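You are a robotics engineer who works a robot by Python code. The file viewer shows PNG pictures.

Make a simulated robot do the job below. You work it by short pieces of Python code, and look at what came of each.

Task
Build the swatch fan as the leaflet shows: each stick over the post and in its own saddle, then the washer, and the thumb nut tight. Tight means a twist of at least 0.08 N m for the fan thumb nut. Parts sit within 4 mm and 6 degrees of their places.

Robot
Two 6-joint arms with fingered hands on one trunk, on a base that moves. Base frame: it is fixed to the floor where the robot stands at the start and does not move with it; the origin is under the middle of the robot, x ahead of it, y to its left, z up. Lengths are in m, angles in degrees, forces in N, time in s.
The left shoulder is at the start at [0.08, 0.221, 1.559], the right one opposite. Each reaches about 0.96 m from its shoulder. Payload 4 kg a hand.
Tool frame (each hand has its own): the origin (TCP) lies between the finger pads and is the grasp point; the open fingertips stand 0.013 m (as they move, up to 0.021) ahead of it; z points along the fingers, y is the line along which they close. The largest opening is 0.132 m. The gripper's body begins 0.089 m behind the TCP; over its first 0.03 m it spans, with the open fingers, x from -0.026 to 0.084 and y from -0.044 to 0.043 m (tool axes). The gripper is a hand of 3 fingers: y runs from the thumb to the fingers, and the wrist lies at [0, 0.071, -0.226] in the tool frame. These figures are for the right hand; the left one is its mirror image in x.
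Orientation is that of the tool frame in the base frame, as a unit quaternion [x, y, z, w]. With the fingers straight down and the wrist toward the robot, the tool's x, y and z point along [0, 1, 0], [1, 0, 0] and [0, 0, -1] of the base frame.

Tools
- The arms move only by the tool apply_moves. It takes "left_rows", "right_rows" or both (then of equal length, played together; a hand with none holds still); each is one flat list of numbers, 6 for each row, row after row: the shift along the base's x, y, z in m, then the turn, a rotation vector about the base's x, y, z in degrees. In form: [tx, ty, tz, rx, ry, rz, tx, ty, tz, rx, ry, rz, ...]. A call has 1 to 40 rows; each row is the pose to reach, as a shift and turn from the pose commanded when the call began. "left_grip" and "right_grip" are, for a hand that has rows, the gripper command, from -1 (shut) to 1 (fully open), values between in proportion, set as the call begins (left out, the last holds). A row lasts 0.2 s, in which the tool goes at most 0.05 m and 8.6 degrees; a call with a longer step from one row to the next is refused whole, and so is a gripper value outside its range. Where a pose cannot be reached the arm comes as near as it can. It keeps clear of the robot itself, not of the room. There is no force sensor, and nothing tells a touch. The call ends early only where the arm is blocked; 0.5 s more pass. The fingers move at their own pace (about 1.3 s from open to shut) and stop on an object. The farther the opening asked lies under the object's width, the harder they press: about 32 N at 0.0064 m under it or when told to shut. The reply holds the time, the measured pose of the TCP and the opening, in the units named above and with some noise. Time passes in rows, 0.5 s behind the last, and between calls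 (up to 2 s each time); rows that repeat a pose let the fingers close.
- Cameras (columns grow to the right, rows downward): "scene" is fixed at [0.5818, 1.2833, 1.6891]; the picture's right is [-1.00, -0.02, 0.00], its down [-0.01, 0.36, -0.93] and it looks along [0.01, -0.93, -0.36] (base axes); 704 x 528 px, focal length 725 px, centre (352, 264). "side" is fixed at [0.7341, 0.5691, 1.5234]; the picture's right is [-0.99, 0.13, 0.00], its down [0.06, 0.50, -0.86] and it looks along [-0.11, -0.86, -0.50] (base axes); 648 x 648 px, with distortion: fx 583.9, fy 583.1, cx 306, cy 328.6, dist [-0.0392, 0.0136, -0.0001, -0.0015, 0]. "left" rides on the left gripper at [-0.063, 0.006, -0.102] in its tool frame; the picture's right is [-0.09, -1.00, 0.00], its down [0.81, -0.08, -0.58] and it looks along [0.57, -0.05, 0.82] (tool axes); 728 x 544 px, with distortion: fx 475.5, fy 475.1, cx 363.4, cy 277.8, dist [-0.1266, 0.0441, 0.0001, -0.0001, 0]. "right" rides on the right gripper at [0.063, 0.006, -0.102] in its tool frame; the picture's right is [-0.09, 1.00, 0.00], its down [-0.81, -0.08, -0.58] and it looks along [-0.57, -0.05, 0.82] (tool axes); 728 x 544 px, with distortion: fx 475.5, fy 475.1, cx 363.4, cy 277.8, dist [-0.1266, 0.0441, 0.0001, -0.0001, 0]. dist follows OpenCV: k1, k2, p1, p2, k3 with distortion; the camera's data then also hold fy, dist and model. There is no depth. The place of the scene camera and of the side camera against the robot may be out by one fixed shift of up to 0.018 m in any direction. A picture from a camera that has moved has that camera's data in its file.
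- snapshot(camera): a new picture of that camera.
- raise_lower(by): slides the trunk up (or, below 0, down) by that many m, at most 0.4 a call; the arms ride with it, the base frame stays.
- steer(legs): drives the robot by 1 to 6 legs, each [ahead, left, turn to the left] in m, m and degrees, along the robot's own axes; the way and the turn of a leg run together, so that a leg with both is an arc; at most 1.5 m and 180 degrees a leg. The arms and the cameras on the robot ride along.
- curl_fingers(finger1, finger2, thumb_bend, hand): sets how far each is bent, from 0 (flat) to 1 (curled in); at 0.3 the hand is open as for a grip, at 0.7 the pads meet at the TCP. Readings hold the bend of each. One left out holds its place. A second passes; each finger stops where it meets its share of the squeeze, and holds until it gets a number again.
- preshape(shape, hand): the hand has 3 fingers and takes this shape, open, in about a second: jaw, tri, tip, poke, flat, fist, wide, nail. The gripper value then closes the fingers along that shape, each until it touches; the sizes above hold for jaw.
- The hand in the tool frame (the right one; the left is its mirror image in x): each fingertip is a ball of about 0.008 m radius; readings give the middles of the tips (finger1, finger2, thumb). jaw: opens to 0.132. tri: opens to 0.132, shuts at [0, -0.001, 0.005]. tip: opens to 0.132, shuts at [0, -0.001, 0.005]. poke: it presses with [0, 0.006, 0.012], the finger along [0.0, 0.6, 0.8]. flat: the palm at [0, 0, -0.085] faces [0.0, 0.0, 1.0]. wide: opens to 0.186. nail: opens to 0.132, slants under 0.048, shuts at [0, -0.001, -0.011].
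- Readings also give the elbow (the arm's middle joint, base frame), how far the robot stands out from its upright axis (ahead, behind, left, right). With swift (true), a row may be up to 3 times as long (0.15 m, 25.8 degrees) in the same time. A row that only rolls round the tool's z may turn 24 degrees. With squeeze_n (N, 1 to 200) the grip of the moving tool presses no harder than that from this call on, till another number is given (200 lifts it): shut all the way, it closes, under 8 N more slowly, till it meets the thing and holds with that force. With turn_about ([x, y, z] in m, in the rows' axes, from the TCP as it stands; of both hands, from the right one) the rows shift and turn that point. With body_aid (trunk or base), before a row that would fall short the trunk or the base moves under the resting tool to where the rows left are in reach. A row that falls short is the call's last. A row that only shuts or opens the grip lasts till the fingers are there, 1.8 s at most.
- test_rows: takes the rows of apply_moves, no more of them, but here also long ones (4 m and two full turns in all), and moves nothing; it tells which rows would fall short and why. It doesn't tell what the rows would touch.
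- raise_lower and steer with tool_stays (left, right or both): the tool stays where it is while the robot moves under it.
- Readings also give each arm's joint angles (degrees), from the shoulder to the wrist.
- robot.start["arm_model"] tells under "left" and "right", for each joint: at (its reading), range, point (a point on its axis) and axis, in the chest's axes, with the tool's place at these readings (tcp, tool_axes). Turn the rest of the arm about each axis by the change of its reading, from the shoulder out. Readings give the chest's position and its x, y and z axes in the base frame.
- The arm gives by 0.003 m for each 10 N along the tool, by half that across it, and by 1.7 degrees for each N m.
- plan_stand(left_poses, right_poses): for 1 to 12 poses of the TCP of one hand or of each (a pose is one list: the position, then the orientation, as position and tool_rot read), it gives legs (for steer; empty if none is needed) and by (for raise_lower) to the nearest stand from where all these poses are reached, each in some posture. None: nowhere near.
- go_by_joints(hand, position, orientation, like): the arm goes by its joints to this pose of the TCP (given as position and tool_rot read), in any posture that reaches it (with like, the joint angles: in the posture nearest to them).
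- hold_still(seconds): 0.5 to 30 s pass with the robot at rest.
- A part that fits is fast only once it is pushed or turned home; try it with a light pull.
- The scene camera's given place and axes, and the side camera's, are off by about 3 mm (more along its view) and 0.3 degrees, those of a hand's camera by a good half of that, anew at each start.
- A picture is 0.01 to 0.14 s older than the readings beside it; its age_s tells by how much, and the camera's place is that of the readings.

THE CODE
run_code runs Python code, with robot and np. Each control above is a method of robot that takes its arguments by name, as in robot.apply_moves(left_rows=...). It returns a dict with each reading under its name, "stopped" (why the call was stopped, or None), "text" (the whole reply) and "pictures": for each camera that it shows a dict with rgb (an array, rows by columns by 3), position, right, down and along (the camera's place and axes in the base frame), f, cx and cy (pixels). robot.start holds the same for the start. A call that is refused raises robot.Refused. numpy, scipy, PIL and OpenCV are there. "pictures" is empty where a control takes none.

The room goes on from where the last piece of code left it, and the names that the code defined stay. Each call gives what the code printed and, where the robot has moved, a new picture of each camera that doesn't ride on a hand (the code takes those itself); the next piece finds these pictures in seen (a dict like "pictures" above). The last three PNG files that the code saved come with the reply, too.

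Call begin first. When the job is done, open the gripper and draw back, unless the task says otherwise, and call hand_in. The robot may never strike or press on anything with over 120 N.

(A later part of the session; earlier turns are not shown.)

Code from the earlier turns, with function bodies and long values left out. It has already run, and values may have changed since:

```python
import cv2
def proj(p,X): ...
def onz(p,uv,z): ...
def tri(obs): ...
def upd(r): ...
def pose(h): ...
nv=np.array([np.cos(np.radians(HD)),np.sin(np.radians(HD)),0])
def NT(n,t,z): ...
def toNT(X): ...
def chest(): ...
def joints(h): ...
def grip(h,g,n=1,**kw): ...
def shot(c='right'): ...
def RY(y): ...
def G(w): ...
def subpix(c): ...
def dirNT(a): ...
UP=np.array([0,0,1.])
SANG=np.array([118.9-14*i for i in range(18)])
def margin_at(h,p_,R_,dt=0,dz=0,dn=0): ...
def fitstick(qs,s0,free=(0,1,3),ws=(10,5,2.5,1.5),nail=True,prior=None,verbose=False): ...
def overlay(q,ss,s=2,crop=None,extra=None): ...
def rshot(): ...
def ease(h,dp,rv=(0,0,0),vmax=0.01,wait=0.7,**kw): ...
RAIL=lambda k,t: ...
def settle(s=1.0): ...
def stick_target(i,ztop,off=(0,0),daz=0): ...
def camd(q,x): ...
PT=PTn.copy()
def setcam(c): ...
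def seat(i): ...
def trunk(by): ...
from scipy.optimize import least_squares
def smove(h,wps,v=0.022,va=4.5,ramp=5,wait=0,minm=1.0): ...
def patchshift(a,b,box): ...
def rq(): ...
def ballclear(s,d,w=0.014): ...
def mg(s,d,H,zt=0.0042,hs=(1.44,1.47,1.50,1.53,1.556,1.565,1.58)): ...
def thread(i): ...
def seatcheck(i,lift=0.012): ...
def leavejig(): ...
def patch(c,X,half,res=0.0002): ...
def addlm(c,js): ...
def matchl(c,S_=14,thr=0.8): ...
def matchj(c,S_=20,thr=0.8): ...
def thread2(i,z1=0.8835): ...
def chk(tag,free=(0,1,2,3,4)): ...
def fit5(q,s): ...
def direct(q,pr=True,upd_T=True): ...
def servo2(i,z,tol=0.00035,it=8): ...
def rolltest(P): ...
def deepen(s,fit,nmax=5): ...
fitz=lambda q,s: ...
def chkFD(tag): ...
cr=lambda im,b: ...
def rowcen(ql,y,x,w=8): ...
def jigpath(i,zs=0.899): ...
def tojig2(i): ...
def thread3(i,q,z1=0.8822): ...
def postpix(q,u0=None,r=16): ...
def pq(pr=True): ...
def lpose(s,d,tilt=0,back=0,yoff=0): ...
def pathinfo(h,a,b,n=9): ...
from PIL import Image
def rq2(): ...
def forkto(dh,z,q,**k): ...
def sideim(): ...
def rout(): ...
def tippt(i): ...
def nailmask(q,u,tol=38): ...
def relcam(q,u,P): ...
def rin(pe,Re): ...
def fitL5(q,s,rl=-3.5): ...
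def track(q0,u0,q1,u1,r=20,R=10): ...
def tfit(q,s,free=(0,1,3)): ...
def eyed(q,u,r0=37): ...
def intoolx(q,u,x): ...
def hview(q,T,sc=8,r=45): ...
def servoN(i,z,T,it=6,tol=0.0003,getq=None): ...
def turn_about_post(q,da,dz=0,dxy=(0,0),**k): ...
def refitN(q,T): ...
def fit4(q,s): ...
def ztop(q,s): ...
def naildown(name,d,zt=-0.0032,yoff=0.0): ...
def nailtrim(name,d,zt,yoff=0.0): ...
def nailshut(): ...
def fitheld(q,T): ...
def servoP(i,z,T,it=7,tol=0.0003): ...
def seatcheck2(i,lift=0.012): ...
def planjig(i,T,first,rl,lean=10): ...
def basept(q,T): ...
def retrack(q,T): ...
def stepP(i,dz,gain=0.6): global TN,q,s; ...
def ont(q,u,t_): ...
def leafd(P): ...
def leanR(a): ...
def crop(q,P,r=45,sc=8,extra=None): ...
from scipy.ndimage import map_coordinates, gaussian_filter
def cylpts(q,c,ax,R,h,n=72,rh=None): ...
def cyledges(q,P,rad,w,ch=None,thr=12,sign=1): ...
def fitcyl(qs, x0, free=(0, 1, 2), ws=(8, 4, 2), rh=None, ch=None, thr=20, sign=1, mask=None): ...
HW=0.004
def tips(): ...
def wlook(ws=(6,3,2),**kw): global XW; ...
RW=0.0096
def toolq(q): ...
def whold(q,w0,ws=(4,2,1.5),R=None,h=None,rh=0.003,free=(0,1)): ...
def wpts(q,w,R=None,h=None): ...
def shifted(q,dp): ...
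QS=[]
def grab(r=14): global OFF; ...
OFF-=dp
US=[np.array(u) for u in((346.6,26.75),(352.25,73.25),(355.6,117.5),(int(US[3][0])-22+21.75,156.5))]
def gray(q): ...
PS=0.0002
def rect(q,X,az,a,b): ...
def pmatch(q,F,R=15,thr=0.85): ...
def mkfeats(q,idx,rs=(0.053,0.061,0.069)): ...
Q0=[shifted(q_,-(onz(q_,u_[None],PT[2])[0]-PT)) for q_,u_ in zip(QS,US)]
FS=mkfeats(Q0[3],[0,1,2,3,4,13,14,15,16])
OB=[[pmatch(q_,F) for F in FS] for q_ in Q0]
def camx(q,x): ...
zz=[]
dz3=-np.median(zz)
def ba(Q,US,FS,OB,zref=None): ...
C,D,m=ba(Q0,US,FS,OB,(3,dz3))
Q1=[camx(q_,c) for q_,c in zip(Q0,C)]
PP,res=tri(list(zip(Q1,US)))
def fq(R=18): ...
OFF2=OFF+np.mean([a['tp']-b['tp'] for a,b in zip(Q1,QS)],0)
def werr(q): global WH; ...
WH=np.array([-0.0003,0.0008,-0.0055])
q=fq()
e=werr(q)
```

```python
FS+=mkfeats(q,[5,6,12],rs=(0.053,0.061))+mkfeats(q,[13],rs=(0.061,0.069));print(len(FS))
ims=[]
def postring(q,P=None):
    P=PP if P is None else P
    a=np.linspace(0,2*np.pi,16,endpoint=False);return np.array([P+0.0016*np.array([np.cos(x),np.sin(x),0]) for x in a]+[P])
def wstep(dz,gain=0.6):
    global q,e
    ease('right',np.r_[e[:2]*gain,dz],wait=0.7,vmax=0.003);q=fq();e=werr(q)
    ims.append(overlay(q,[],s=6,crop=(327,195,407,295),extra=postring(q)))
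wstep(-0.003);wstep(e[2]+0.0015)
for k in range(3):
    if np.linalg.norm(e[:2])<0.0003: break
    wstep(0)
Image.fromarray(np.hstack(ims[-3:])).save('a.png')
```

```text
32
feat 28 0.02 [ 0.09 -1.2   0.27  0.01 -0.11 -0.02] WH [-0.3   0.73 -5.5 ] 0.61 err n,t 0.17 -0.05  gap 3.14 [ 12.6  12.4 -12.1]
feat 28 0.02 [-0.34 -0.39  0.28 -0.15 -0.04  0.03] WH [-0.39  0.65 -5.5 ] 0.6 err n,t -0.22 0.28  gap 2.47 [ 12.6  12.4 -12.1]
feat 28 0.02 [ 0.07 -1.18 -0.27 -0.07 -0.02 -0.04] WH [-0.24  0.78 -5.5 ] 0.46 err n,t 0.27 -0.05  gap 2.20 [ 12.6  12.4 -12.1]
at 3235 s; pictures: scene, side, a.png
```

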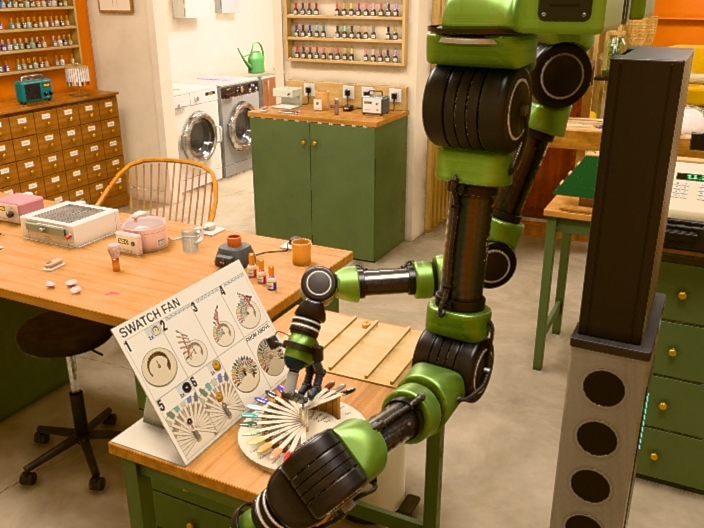

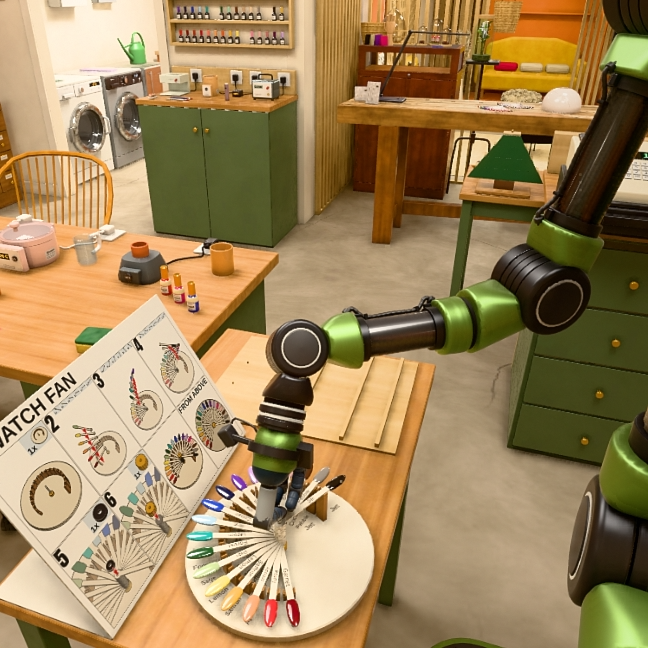

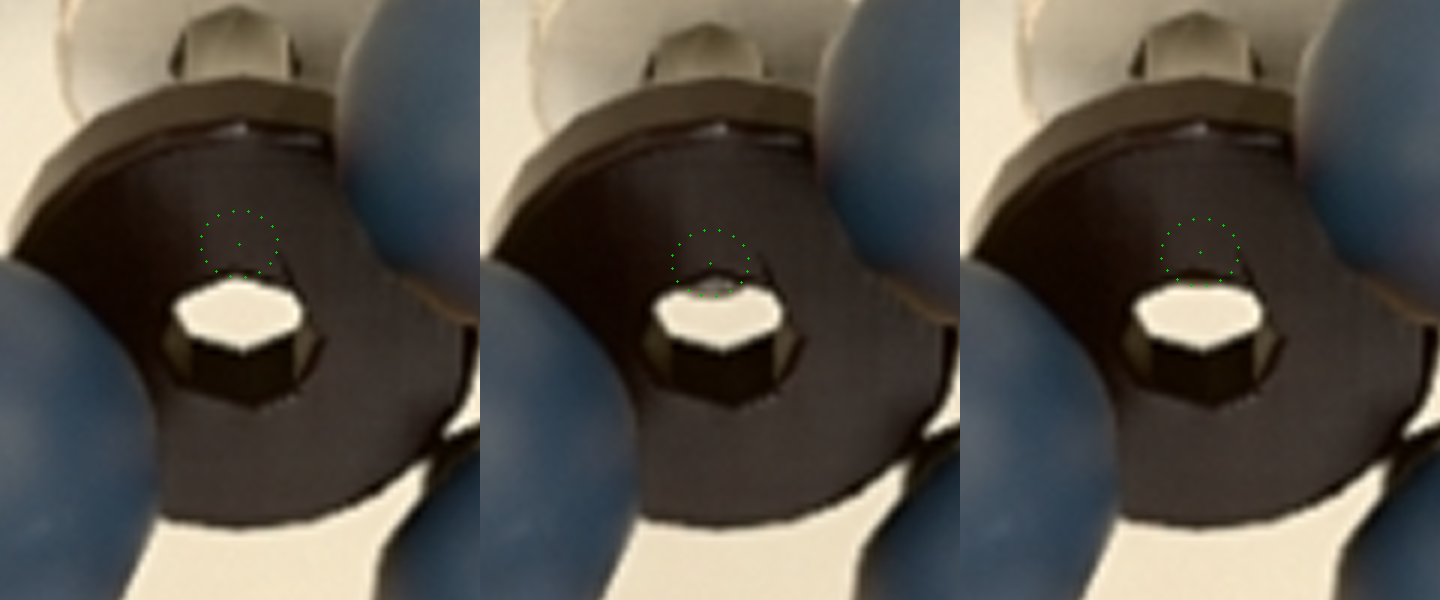

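```python
ims=[];qref=q;BW=(335,205,385,235)
for k in range(4):
    wstep(-0.0015,0.6);sh=patchshift(qref,q,(345,255,385,285));print('   shift',sh)
    if sh is None or np.abs(sh).max()>2.5 or np.linalg.norm(e[:2])>0.0008: break
Image.fromarray(np.hstack(ims[-4:])).save('a.png')
```

```text
feat 28 0.01 [ 0.46 -0.69  1.39 -0.04 -0.02 -0.04] WH [-0.4   0.66 -5.5 ] 0.5 err n,t -0.11 0.24  gap 0.55 [ 12.6  12.4 -12.1]
   shift (np.float64(-0.0), np.float64(0.06))
feat 28 0.03 [-0.9  -0.57  0.84 -0.12 -0.06 -0.  ] WH [-0.38  0.73 -5.5 ] 0.55 err n,t -0.14 -0.15  gap -1.27 [ 12.6  12.4 -12.1]
   shift (np.float64(0.09), np.float64(0.08))
feat 29 0.03 [-1.17 -0.11  1.26 -0.08 -0.13  0.05] WH [-0.51  0.45 -5.5 ] 0.0 err n,t 0.42 -0.08  gap -2.76 [ 3.8  4.4 -6.2]
   shift None
at 3239 s; pictures: scene, side, a.png
```

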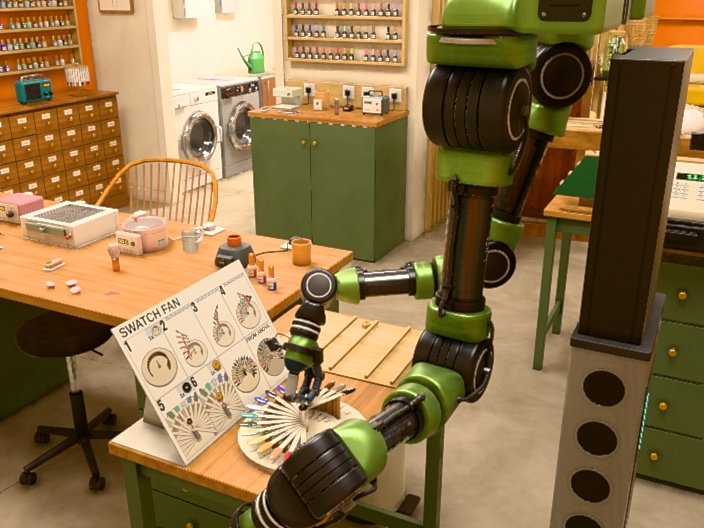

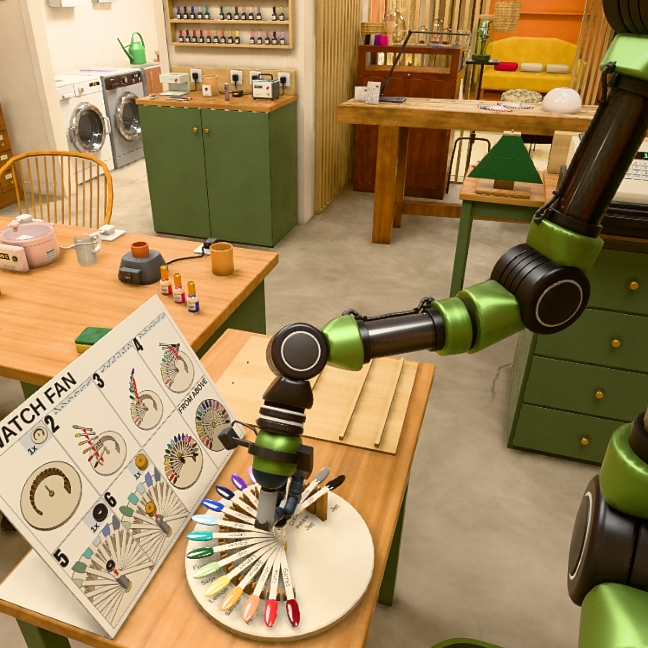

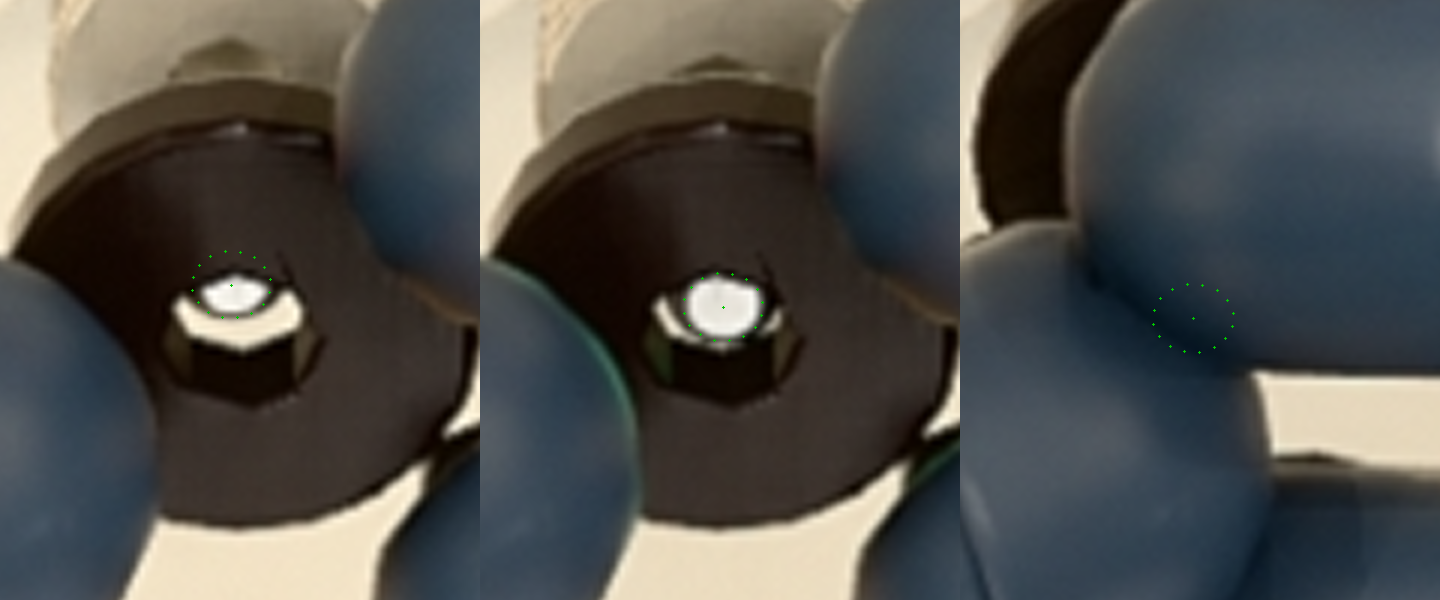

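```python
grip('right',G(0.035),n=3,squeeze_n=10);settle(0.4)
ease('right',UP*0.012-nv*0.008,wait=0.8,vmax=0.004)
q=fq()
x,inf,Ps=fitcyl(q,[0.6253,0.3096,0.8735,RW,HW,0,0],free=(0,1,2),ws=(6,3,2));print(x*1000,inf)
Image.fromarray(overlay(q,[],s=5,crop=(270,90,460,290),extra=np.vstack([Ps[0],postring(q)]))).save('a.png')
Image.fromarray(cv2.resize(shot('side')['rgb'][440:560,220:340],None,fx=8,fy=8,interpolation=cv2.INTER_CUBIC)).save('b.png')
```

```text
[625.796  309.3271 873.4471   9.6      4.       0.       0.    ] {'n': 66, 'mad': 0.18}
at 3243 s; pictures: scene, side, a.png, b.png
```

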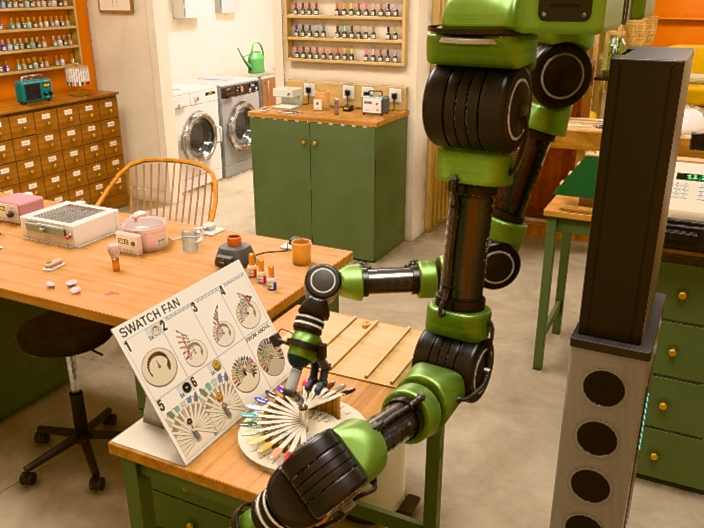

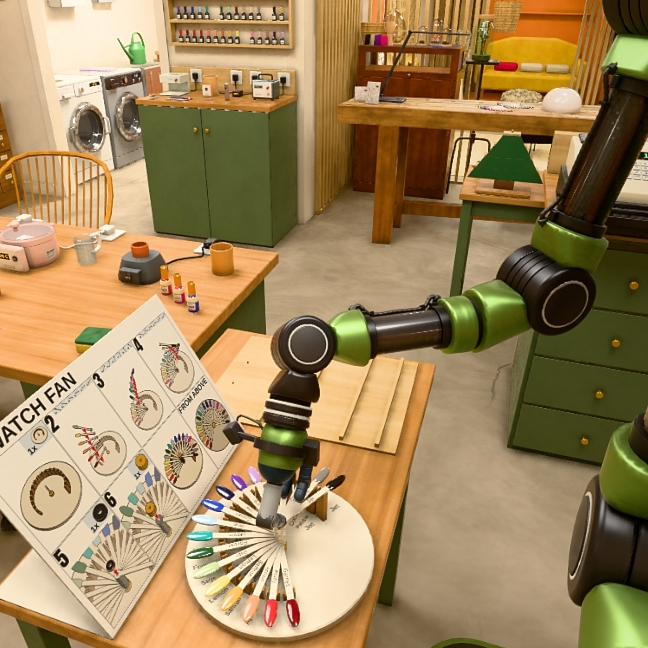

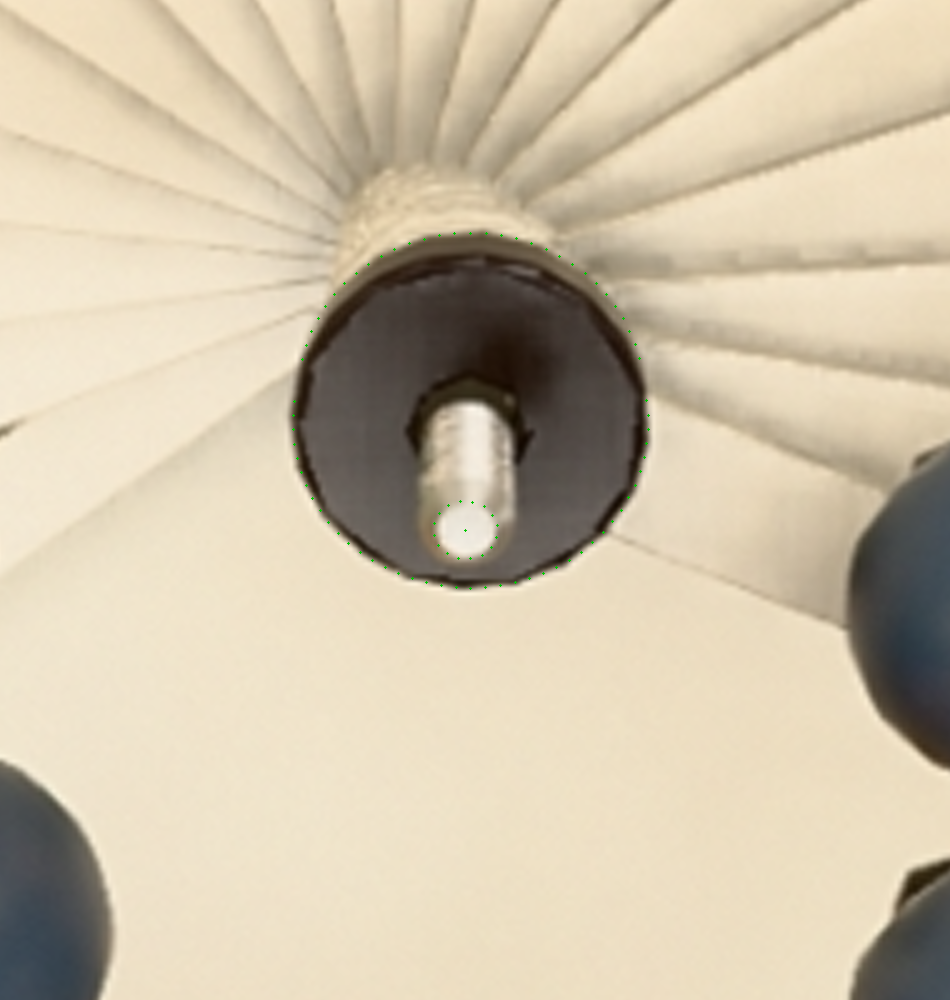

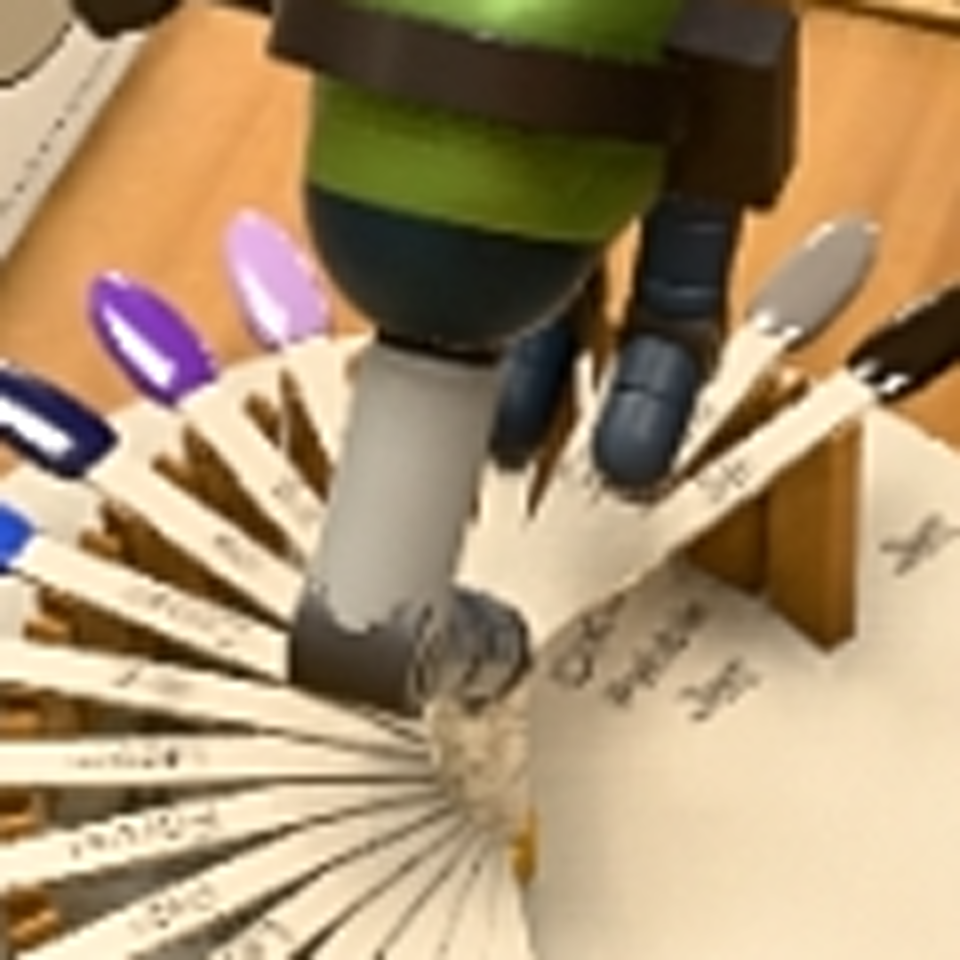

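```python
p0,R0=pose('right')
smove('right',[(p0+UP*0.008,RY(-90)),(NT(0.65,0.15,0.905),RY(-95)),(NT(0.68,0.03,0.88),RY(-100))],v=0.035,va=7,wait=0.2)
trunk(1.475-chest()[0][2])
for y in(-90,-100,-110,-120): print(y,[round(float(margin_at('right',NT(n_,-0.203,z),RY(y))[0])) for n_,z in((0.69,0.86),(0.728,0.86),(0.728,0.81),(0.745,0.81))])
smove('right',[(NT(0.69,-0.10,0.86),RY(-100)),(NT(0.70,-0.203,0.85),RY(-100))],v=0.035,va=7,wait=0.8)
qa=rshot();Image.fromarray(cv2.resize(qa['rgb'],None,fx=2,fy=2,interpolation=cv2.INTER_CUBIC)).save('a.png');print(joints('right'))
```

```text
chest [0.1768 0.2199 1.4756] [0.6805 0.0294 0.8812] [  5.2   4.9   0.   91.8  39.7 -92.   97.7]
-90 [8, 12, 22, 13]
-100 [13, 17, 26, 22]
-110 [18, 21, 30, 29]
-120 [23, 27, 34, 35]
[  32.    21.2    0.    64.5   37.3 -100.6   69.9]
at 3252 s; pictures: scene, side, a.png
```

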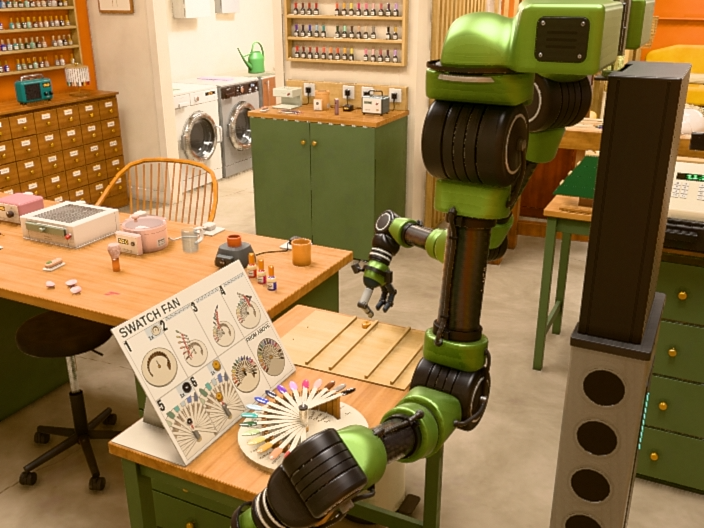

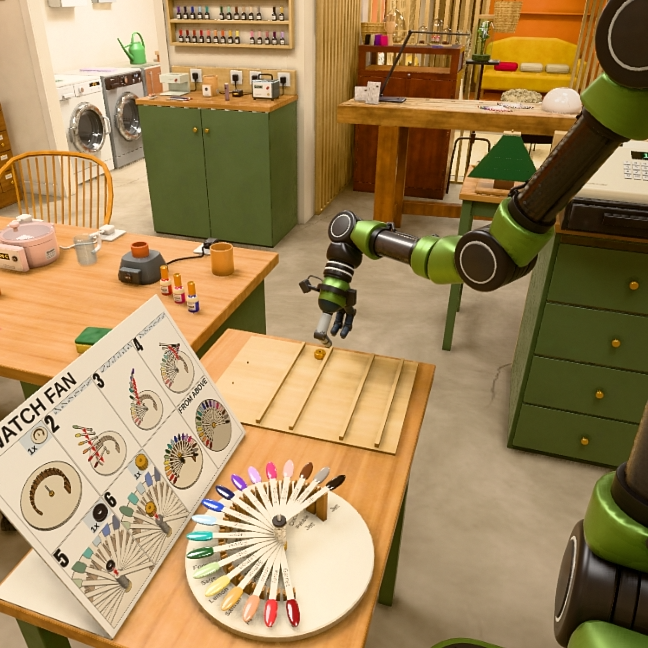

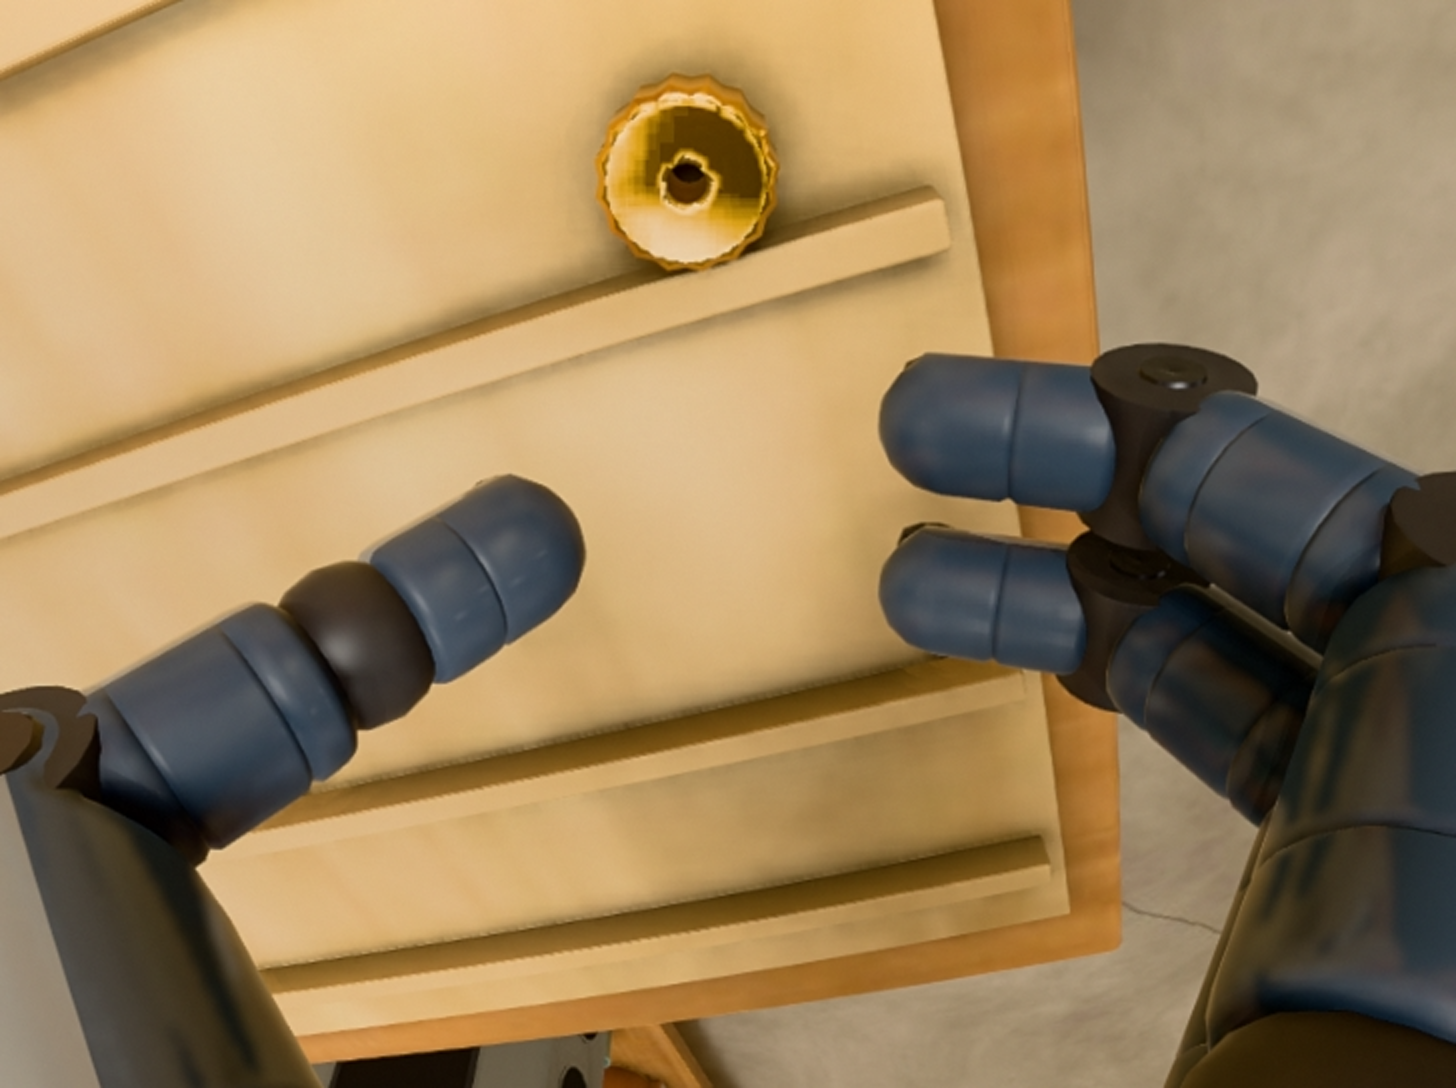

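```python
ease('right',nv*0.03+UP*(-0.012),wait=0.8);qb=rshot()
ease('right',nv*0.022,wait=0.8);qc=rshot()
Pn=NT(0.728,-0.203,0.8186)
ims=[];us=[]
for q_ in(qa,qb,qc):
    im,u=crop(q_,Pn,r=60,sc=5);ims.append(im);us.append(u)
print(us,[toNT(q_['tp']) for q_ in(qa,qb,qc)])
Image.fromarray(np.hstack(ims)).save('a.png')
Image.fromarray(cv2.resize(qc['rgb'],None,fx=2,fy=2,interpolation=cv2.INTER_CUBIC)).save('b.png')
```

```text
[array([337,  94]), array([367, 210]), array([384, 269])] [array([ 0.7002, -0.2028,  0.8511]), array([ 0.7305, -0.2024,  0.8379]), array([ 0.7515, -0.2027,  0.8381])]
at 3258 s; pictures: scene, side, a.png, b.png
```

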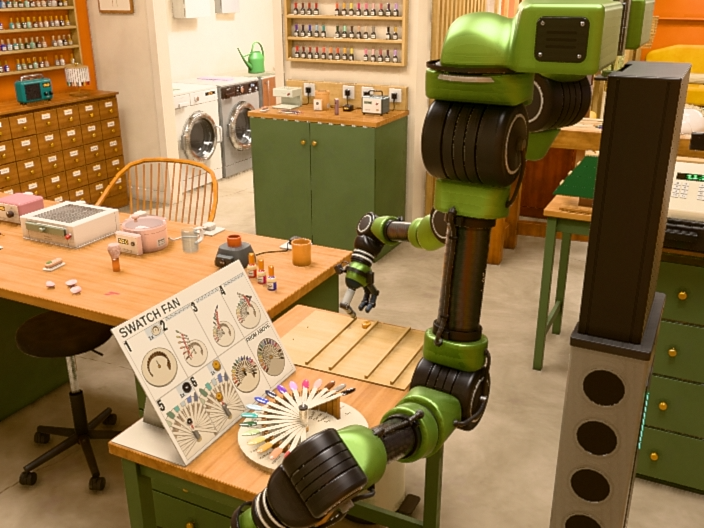

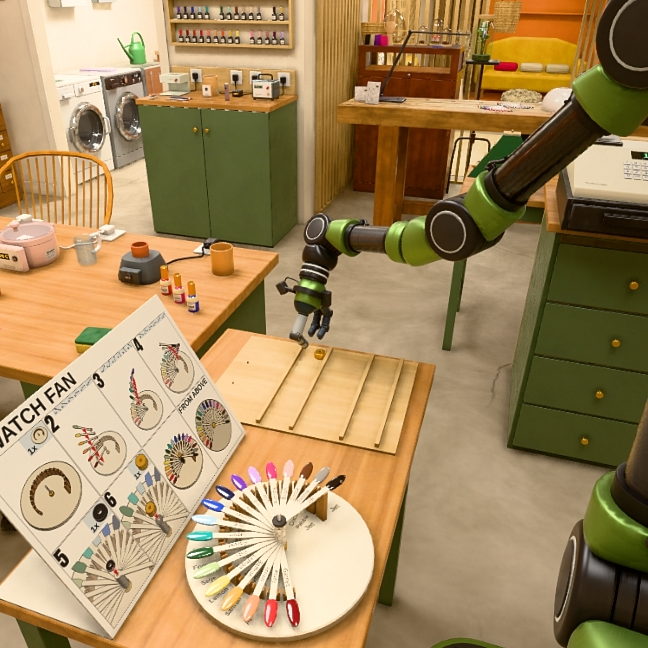

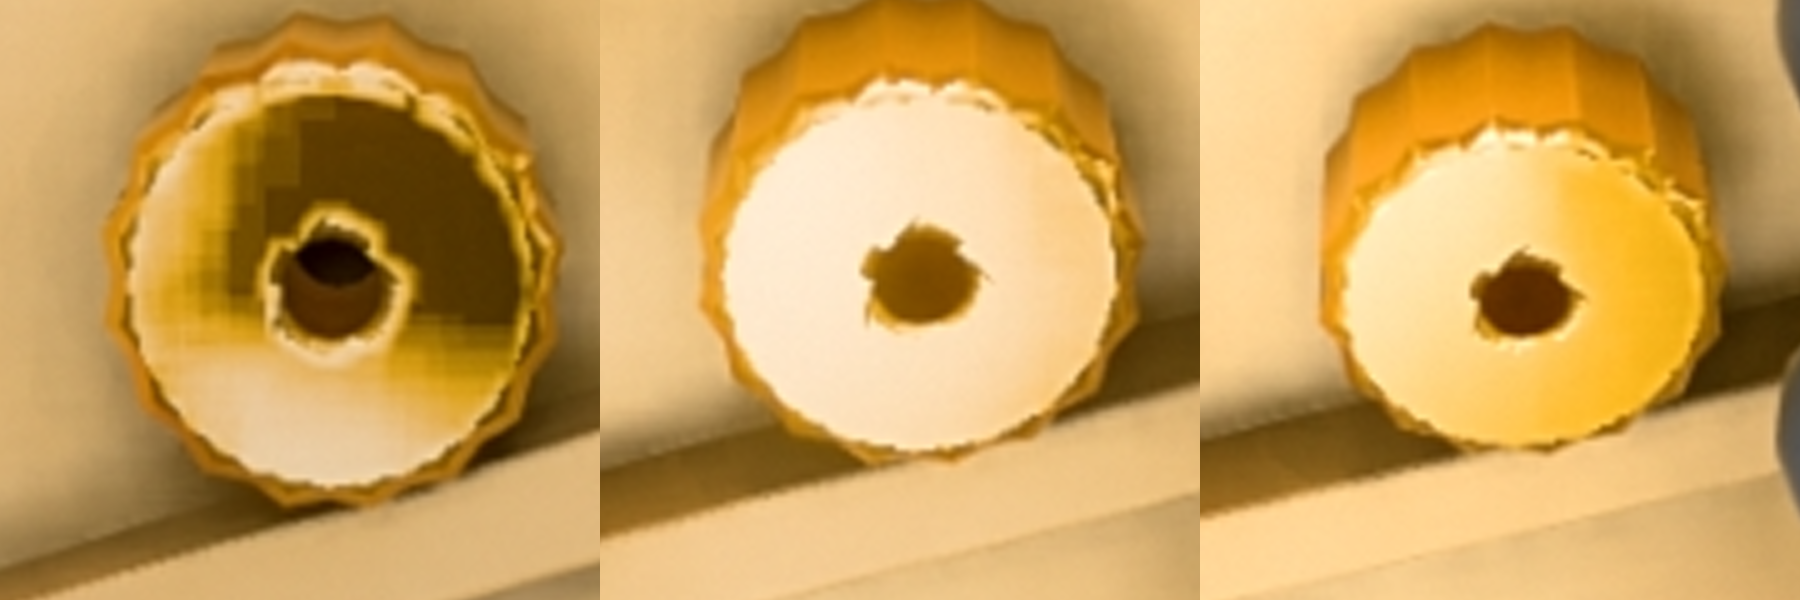

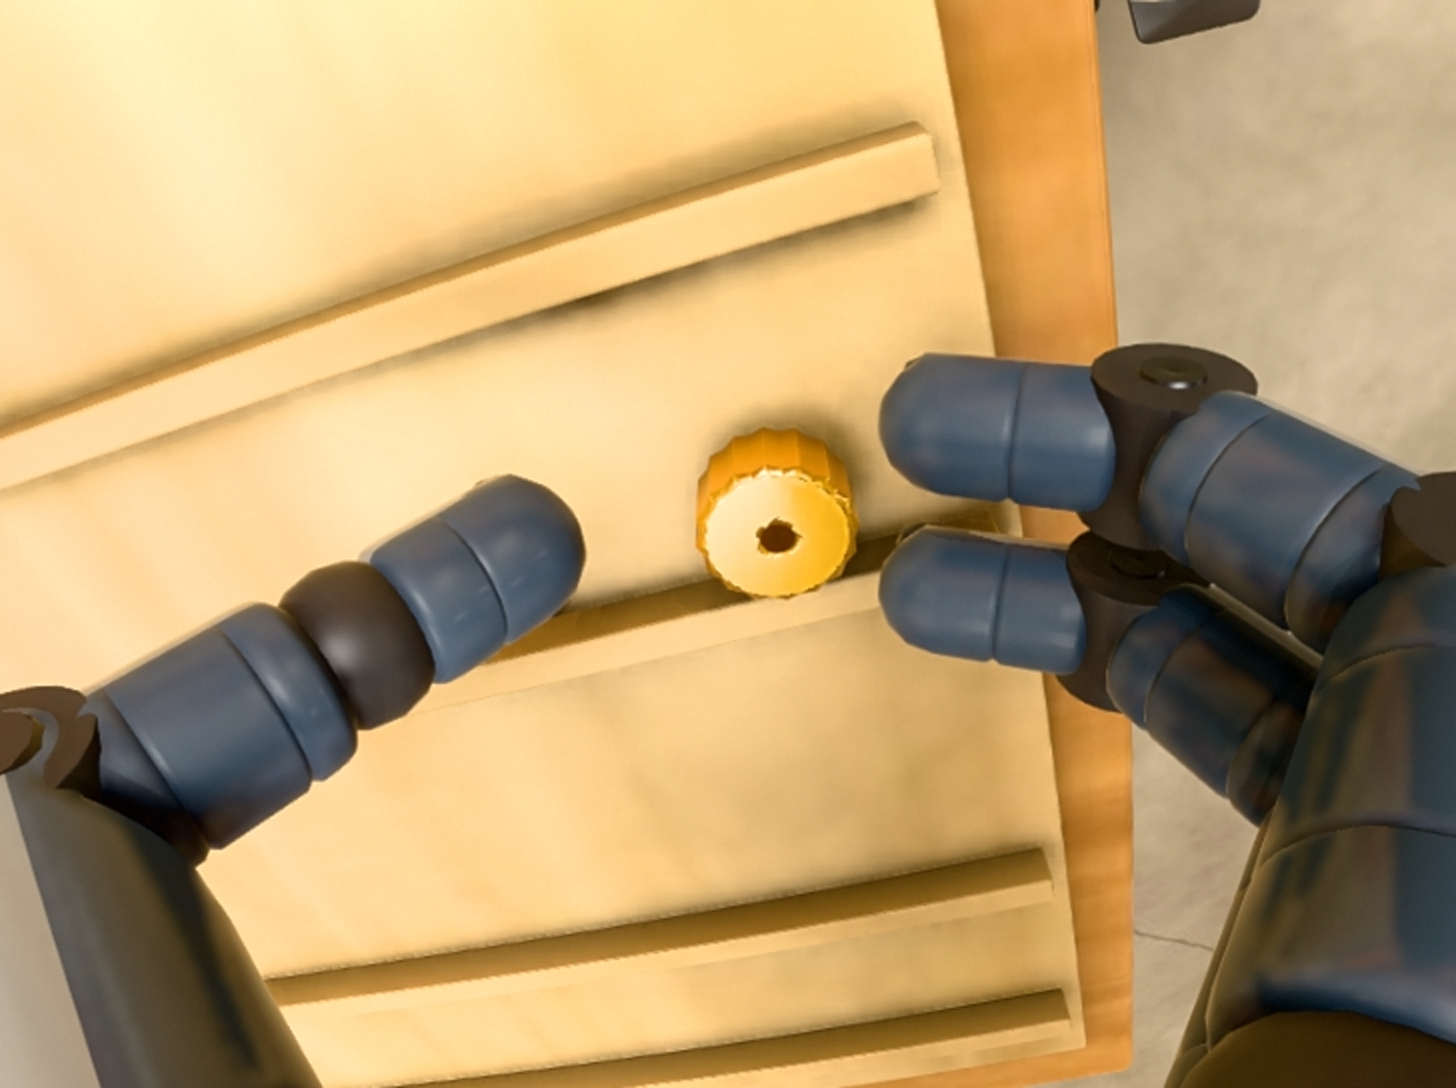

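```python
UN=[np.array(u) for u in((343.1,91.1),(371.0,204.7),(388.3,268.1))]
Xn,res=tri(list(zip((qa,qb,qc),UN)));print(toNT(Xn),res)
QN=[relcam(q_,u_,Xn) for q_,u_ in zip((qa,qb,qc),UN)]
def nutpts(q,c,ax=UP,R=0.0122,h=0.0126,Rt_=0.0105):
    P1=cylpts(q,c-ax*0.001,ax,R,h-0.002,n=48)[0];P2=cylpts(q,c,ax,Rt_,0,n=32)[0];P3=cylpts(q,c,ax,0.0026,0,n=12)[0];return np.vstack([P1,P2,P3])
Image.fromarray(np.hstack([crop(q_,Xn,r=65,sc=4,extra=nutpts(q_,Xn))[0] for q_ in QN])).save('a.png')
for q_,uu in((QN[0],[(250,152),(420,110)]),(QN[2],[(300,312),(430,287)])):
    print([toNT(onz(q_,np.array([u]),Xn[2]-0.0026)[0]).round(4) for u in uu])
print('r4',[toNT(onz(QN[2],np.array([u]),Xn[2]-0.0026)[0]).round(4) for u in[(300,148),(440,105)]])
```

```text
[ 0.7286 -0.2045  0.8182] [array([-1.3, -0.7]), array([1.1, 2.3]), array([ 0.1, -1.6])]
[array([ 0.7185, -0.1722,  0.8156]), array([ 0.7172, -0.2239,  0.8156])]
[array([ 0.7174, -0.1715,  0.8156]), array([ 0.7162, -0.2155,  0.8156])]
r4 [array([ 0.7711, -0.1905,  0.8156]), array([ 0.7726, -0.229 ,  0.8156])]
at 3258 s; pictures: a.png
```

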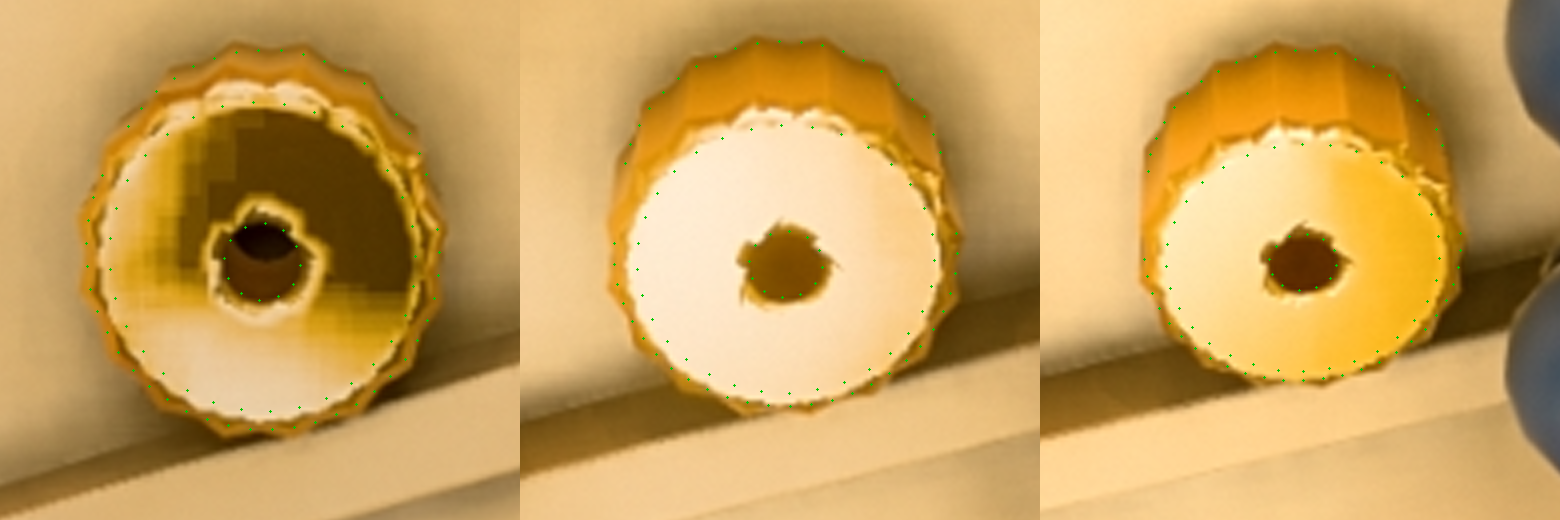

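```python
ease('right',UP*0.02-nv*0.022,wait=0.2)
upd(robot.preshape(shape='poke',hand='right'));settle(0.8)
q=rshot();print(tips(),toNT(q['tp']))
Image.fromarray(overlay(q,[],s=2,extra=nutpts(q,Xn))).save('a.png')
```

```text
[[12.2, 13.3, -22.1], [-11.7, 12.8, -22.6], [0.1, 26.5, -13.7]] [ 0.7289 -0.203   0.8591]
at 3263 s; pictures: scene, side, a.png
```

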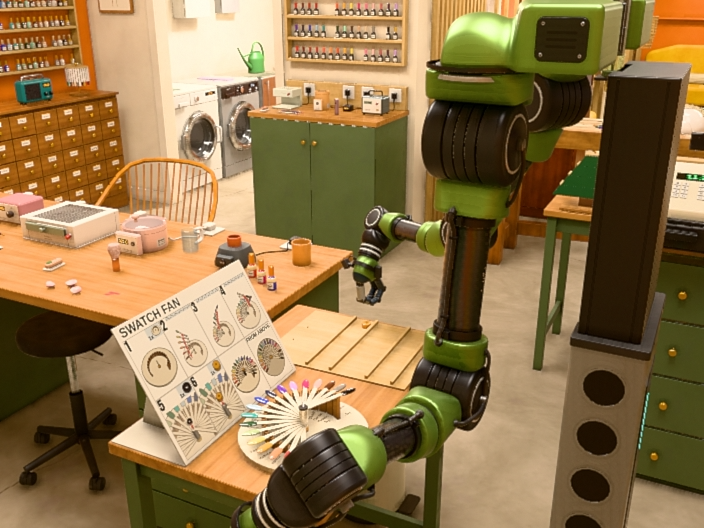

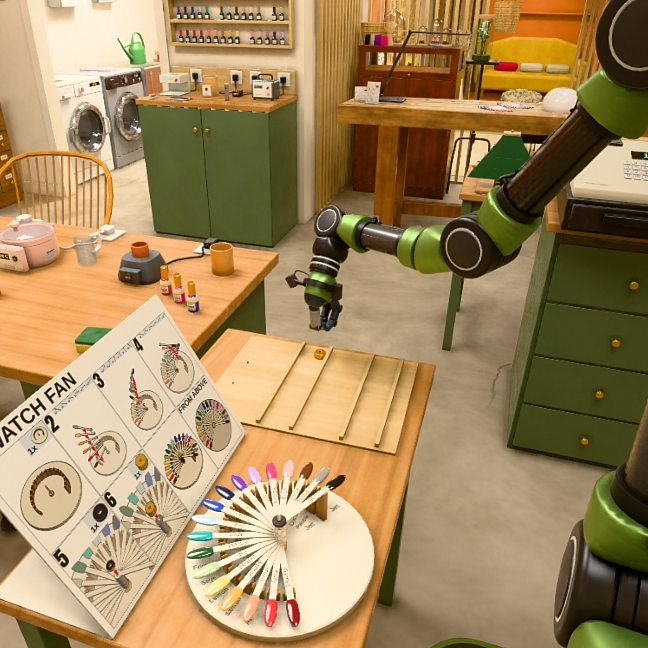

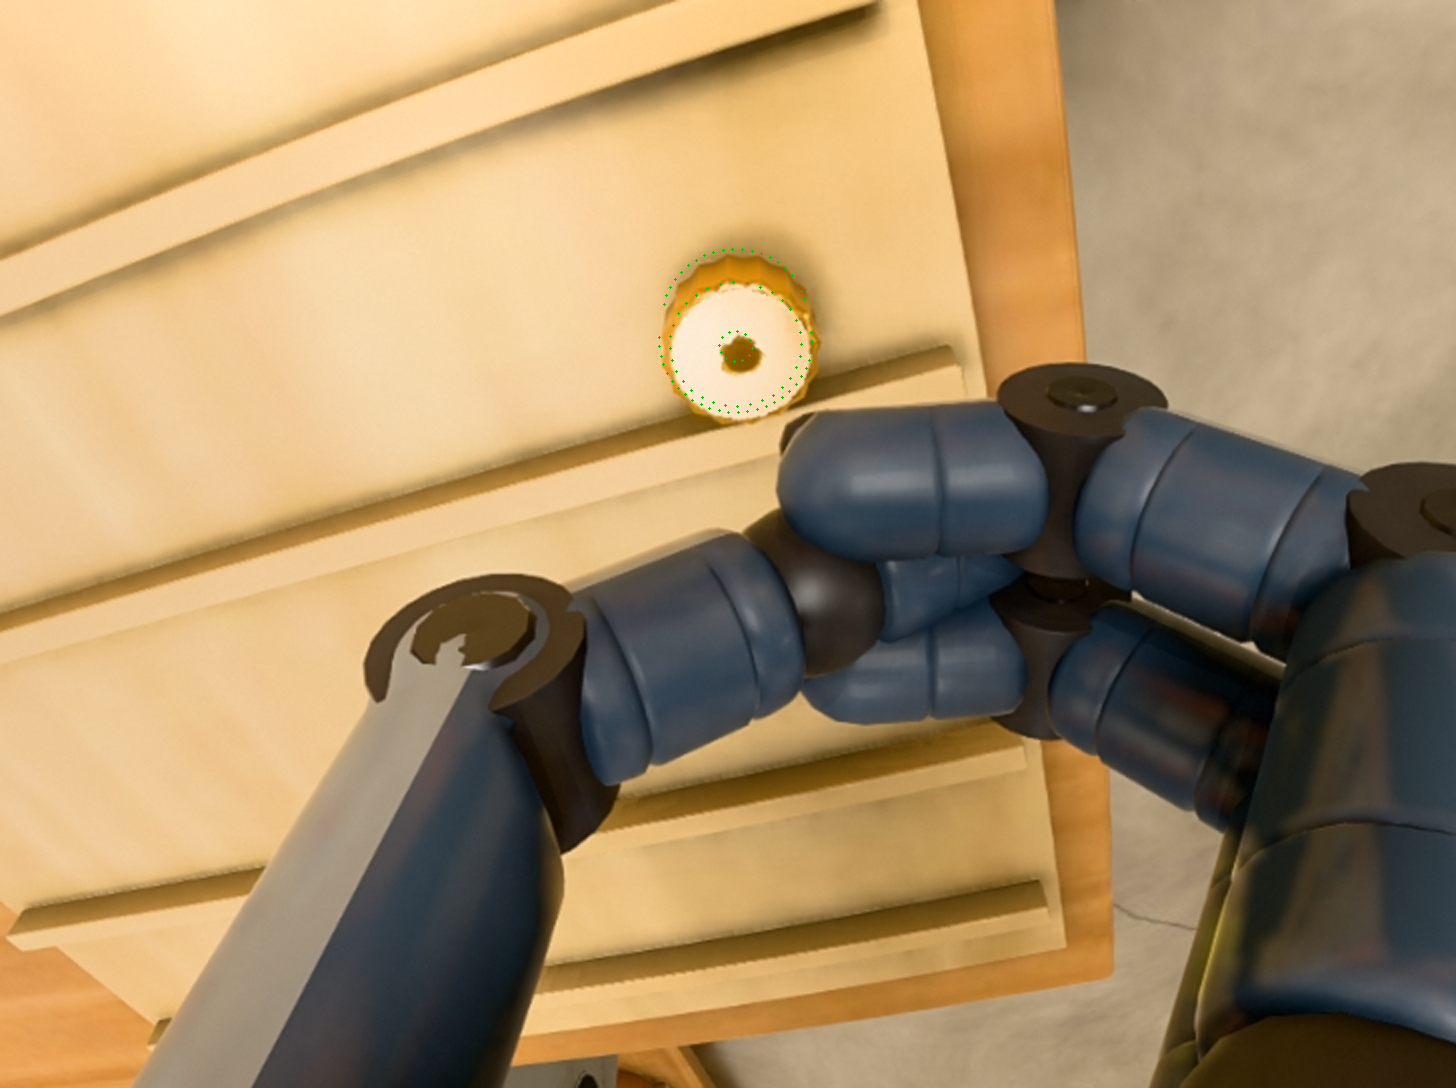

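```python
upd(robot.preshape(shape='nail',hand='right'));settle(0.3)
grip('right',G(0.033),n=6,squeeze_n=20);settle(0.6);print(tips())
chB=lambda g:g[...,2]
for q_ in QN:
    x,inf,Ps=fitcyl(q_,list(toNT(Xn)-[0,0,0.001])+[0.01225,0.0105,0,0],free=(0,1,3,4),ch=chB,thr=10,ws=(6,4,3));print((x*1000).round(2),inf)
x,inf,Ps=fitcyl(QN,list(toNT(Xn)-[0,0,0.001])+[0.01225,0.0105,0,0],free=(0,1,2,3,4),ch=chB,thr=10,ws=(6,4,3));print((x*1000).round(2),inf)
Image.fromarray(np.hstack([crop(q_,Xn,r=65,sc=4,extra=P_)[0] for q_,P_ in zip(QN,Ps)])).save('a.png')
print([RAIL(k,t) for k in range(4) for t in(-0.2,0)] if True else 0)
```

```text
[[12.3, 25.8, -10.5], [-13.1, 25.3, -10.6], [-0.7, -26.1, -12.4]]
[ 728.16 -204.3   817.22   12.52   14.17    0.      0.  ] {'n': 54, 'mad': 0.54}
[ 728.22 -204.4   817.22   12.56   11.43    0.      0.  ] {'n': 54, 'mad': 0.52}
[ 728.43 -204.45  817.22   12.64   10.86    0.      0.  ] {'n': 51, 'mad': 0.49}
[ 728.31 -204.43  817.13   12.64   11.07    0.      0.  ] {'n': 158, 'mad': 0.57}
[0.77574, 0.7703399999999999, 0.55374, 0.5483399999999999, 0.61804, 0.61264, 0.71224, 0.7068399999999999]
at 3268 s; pictures: scene, side, a.png
```

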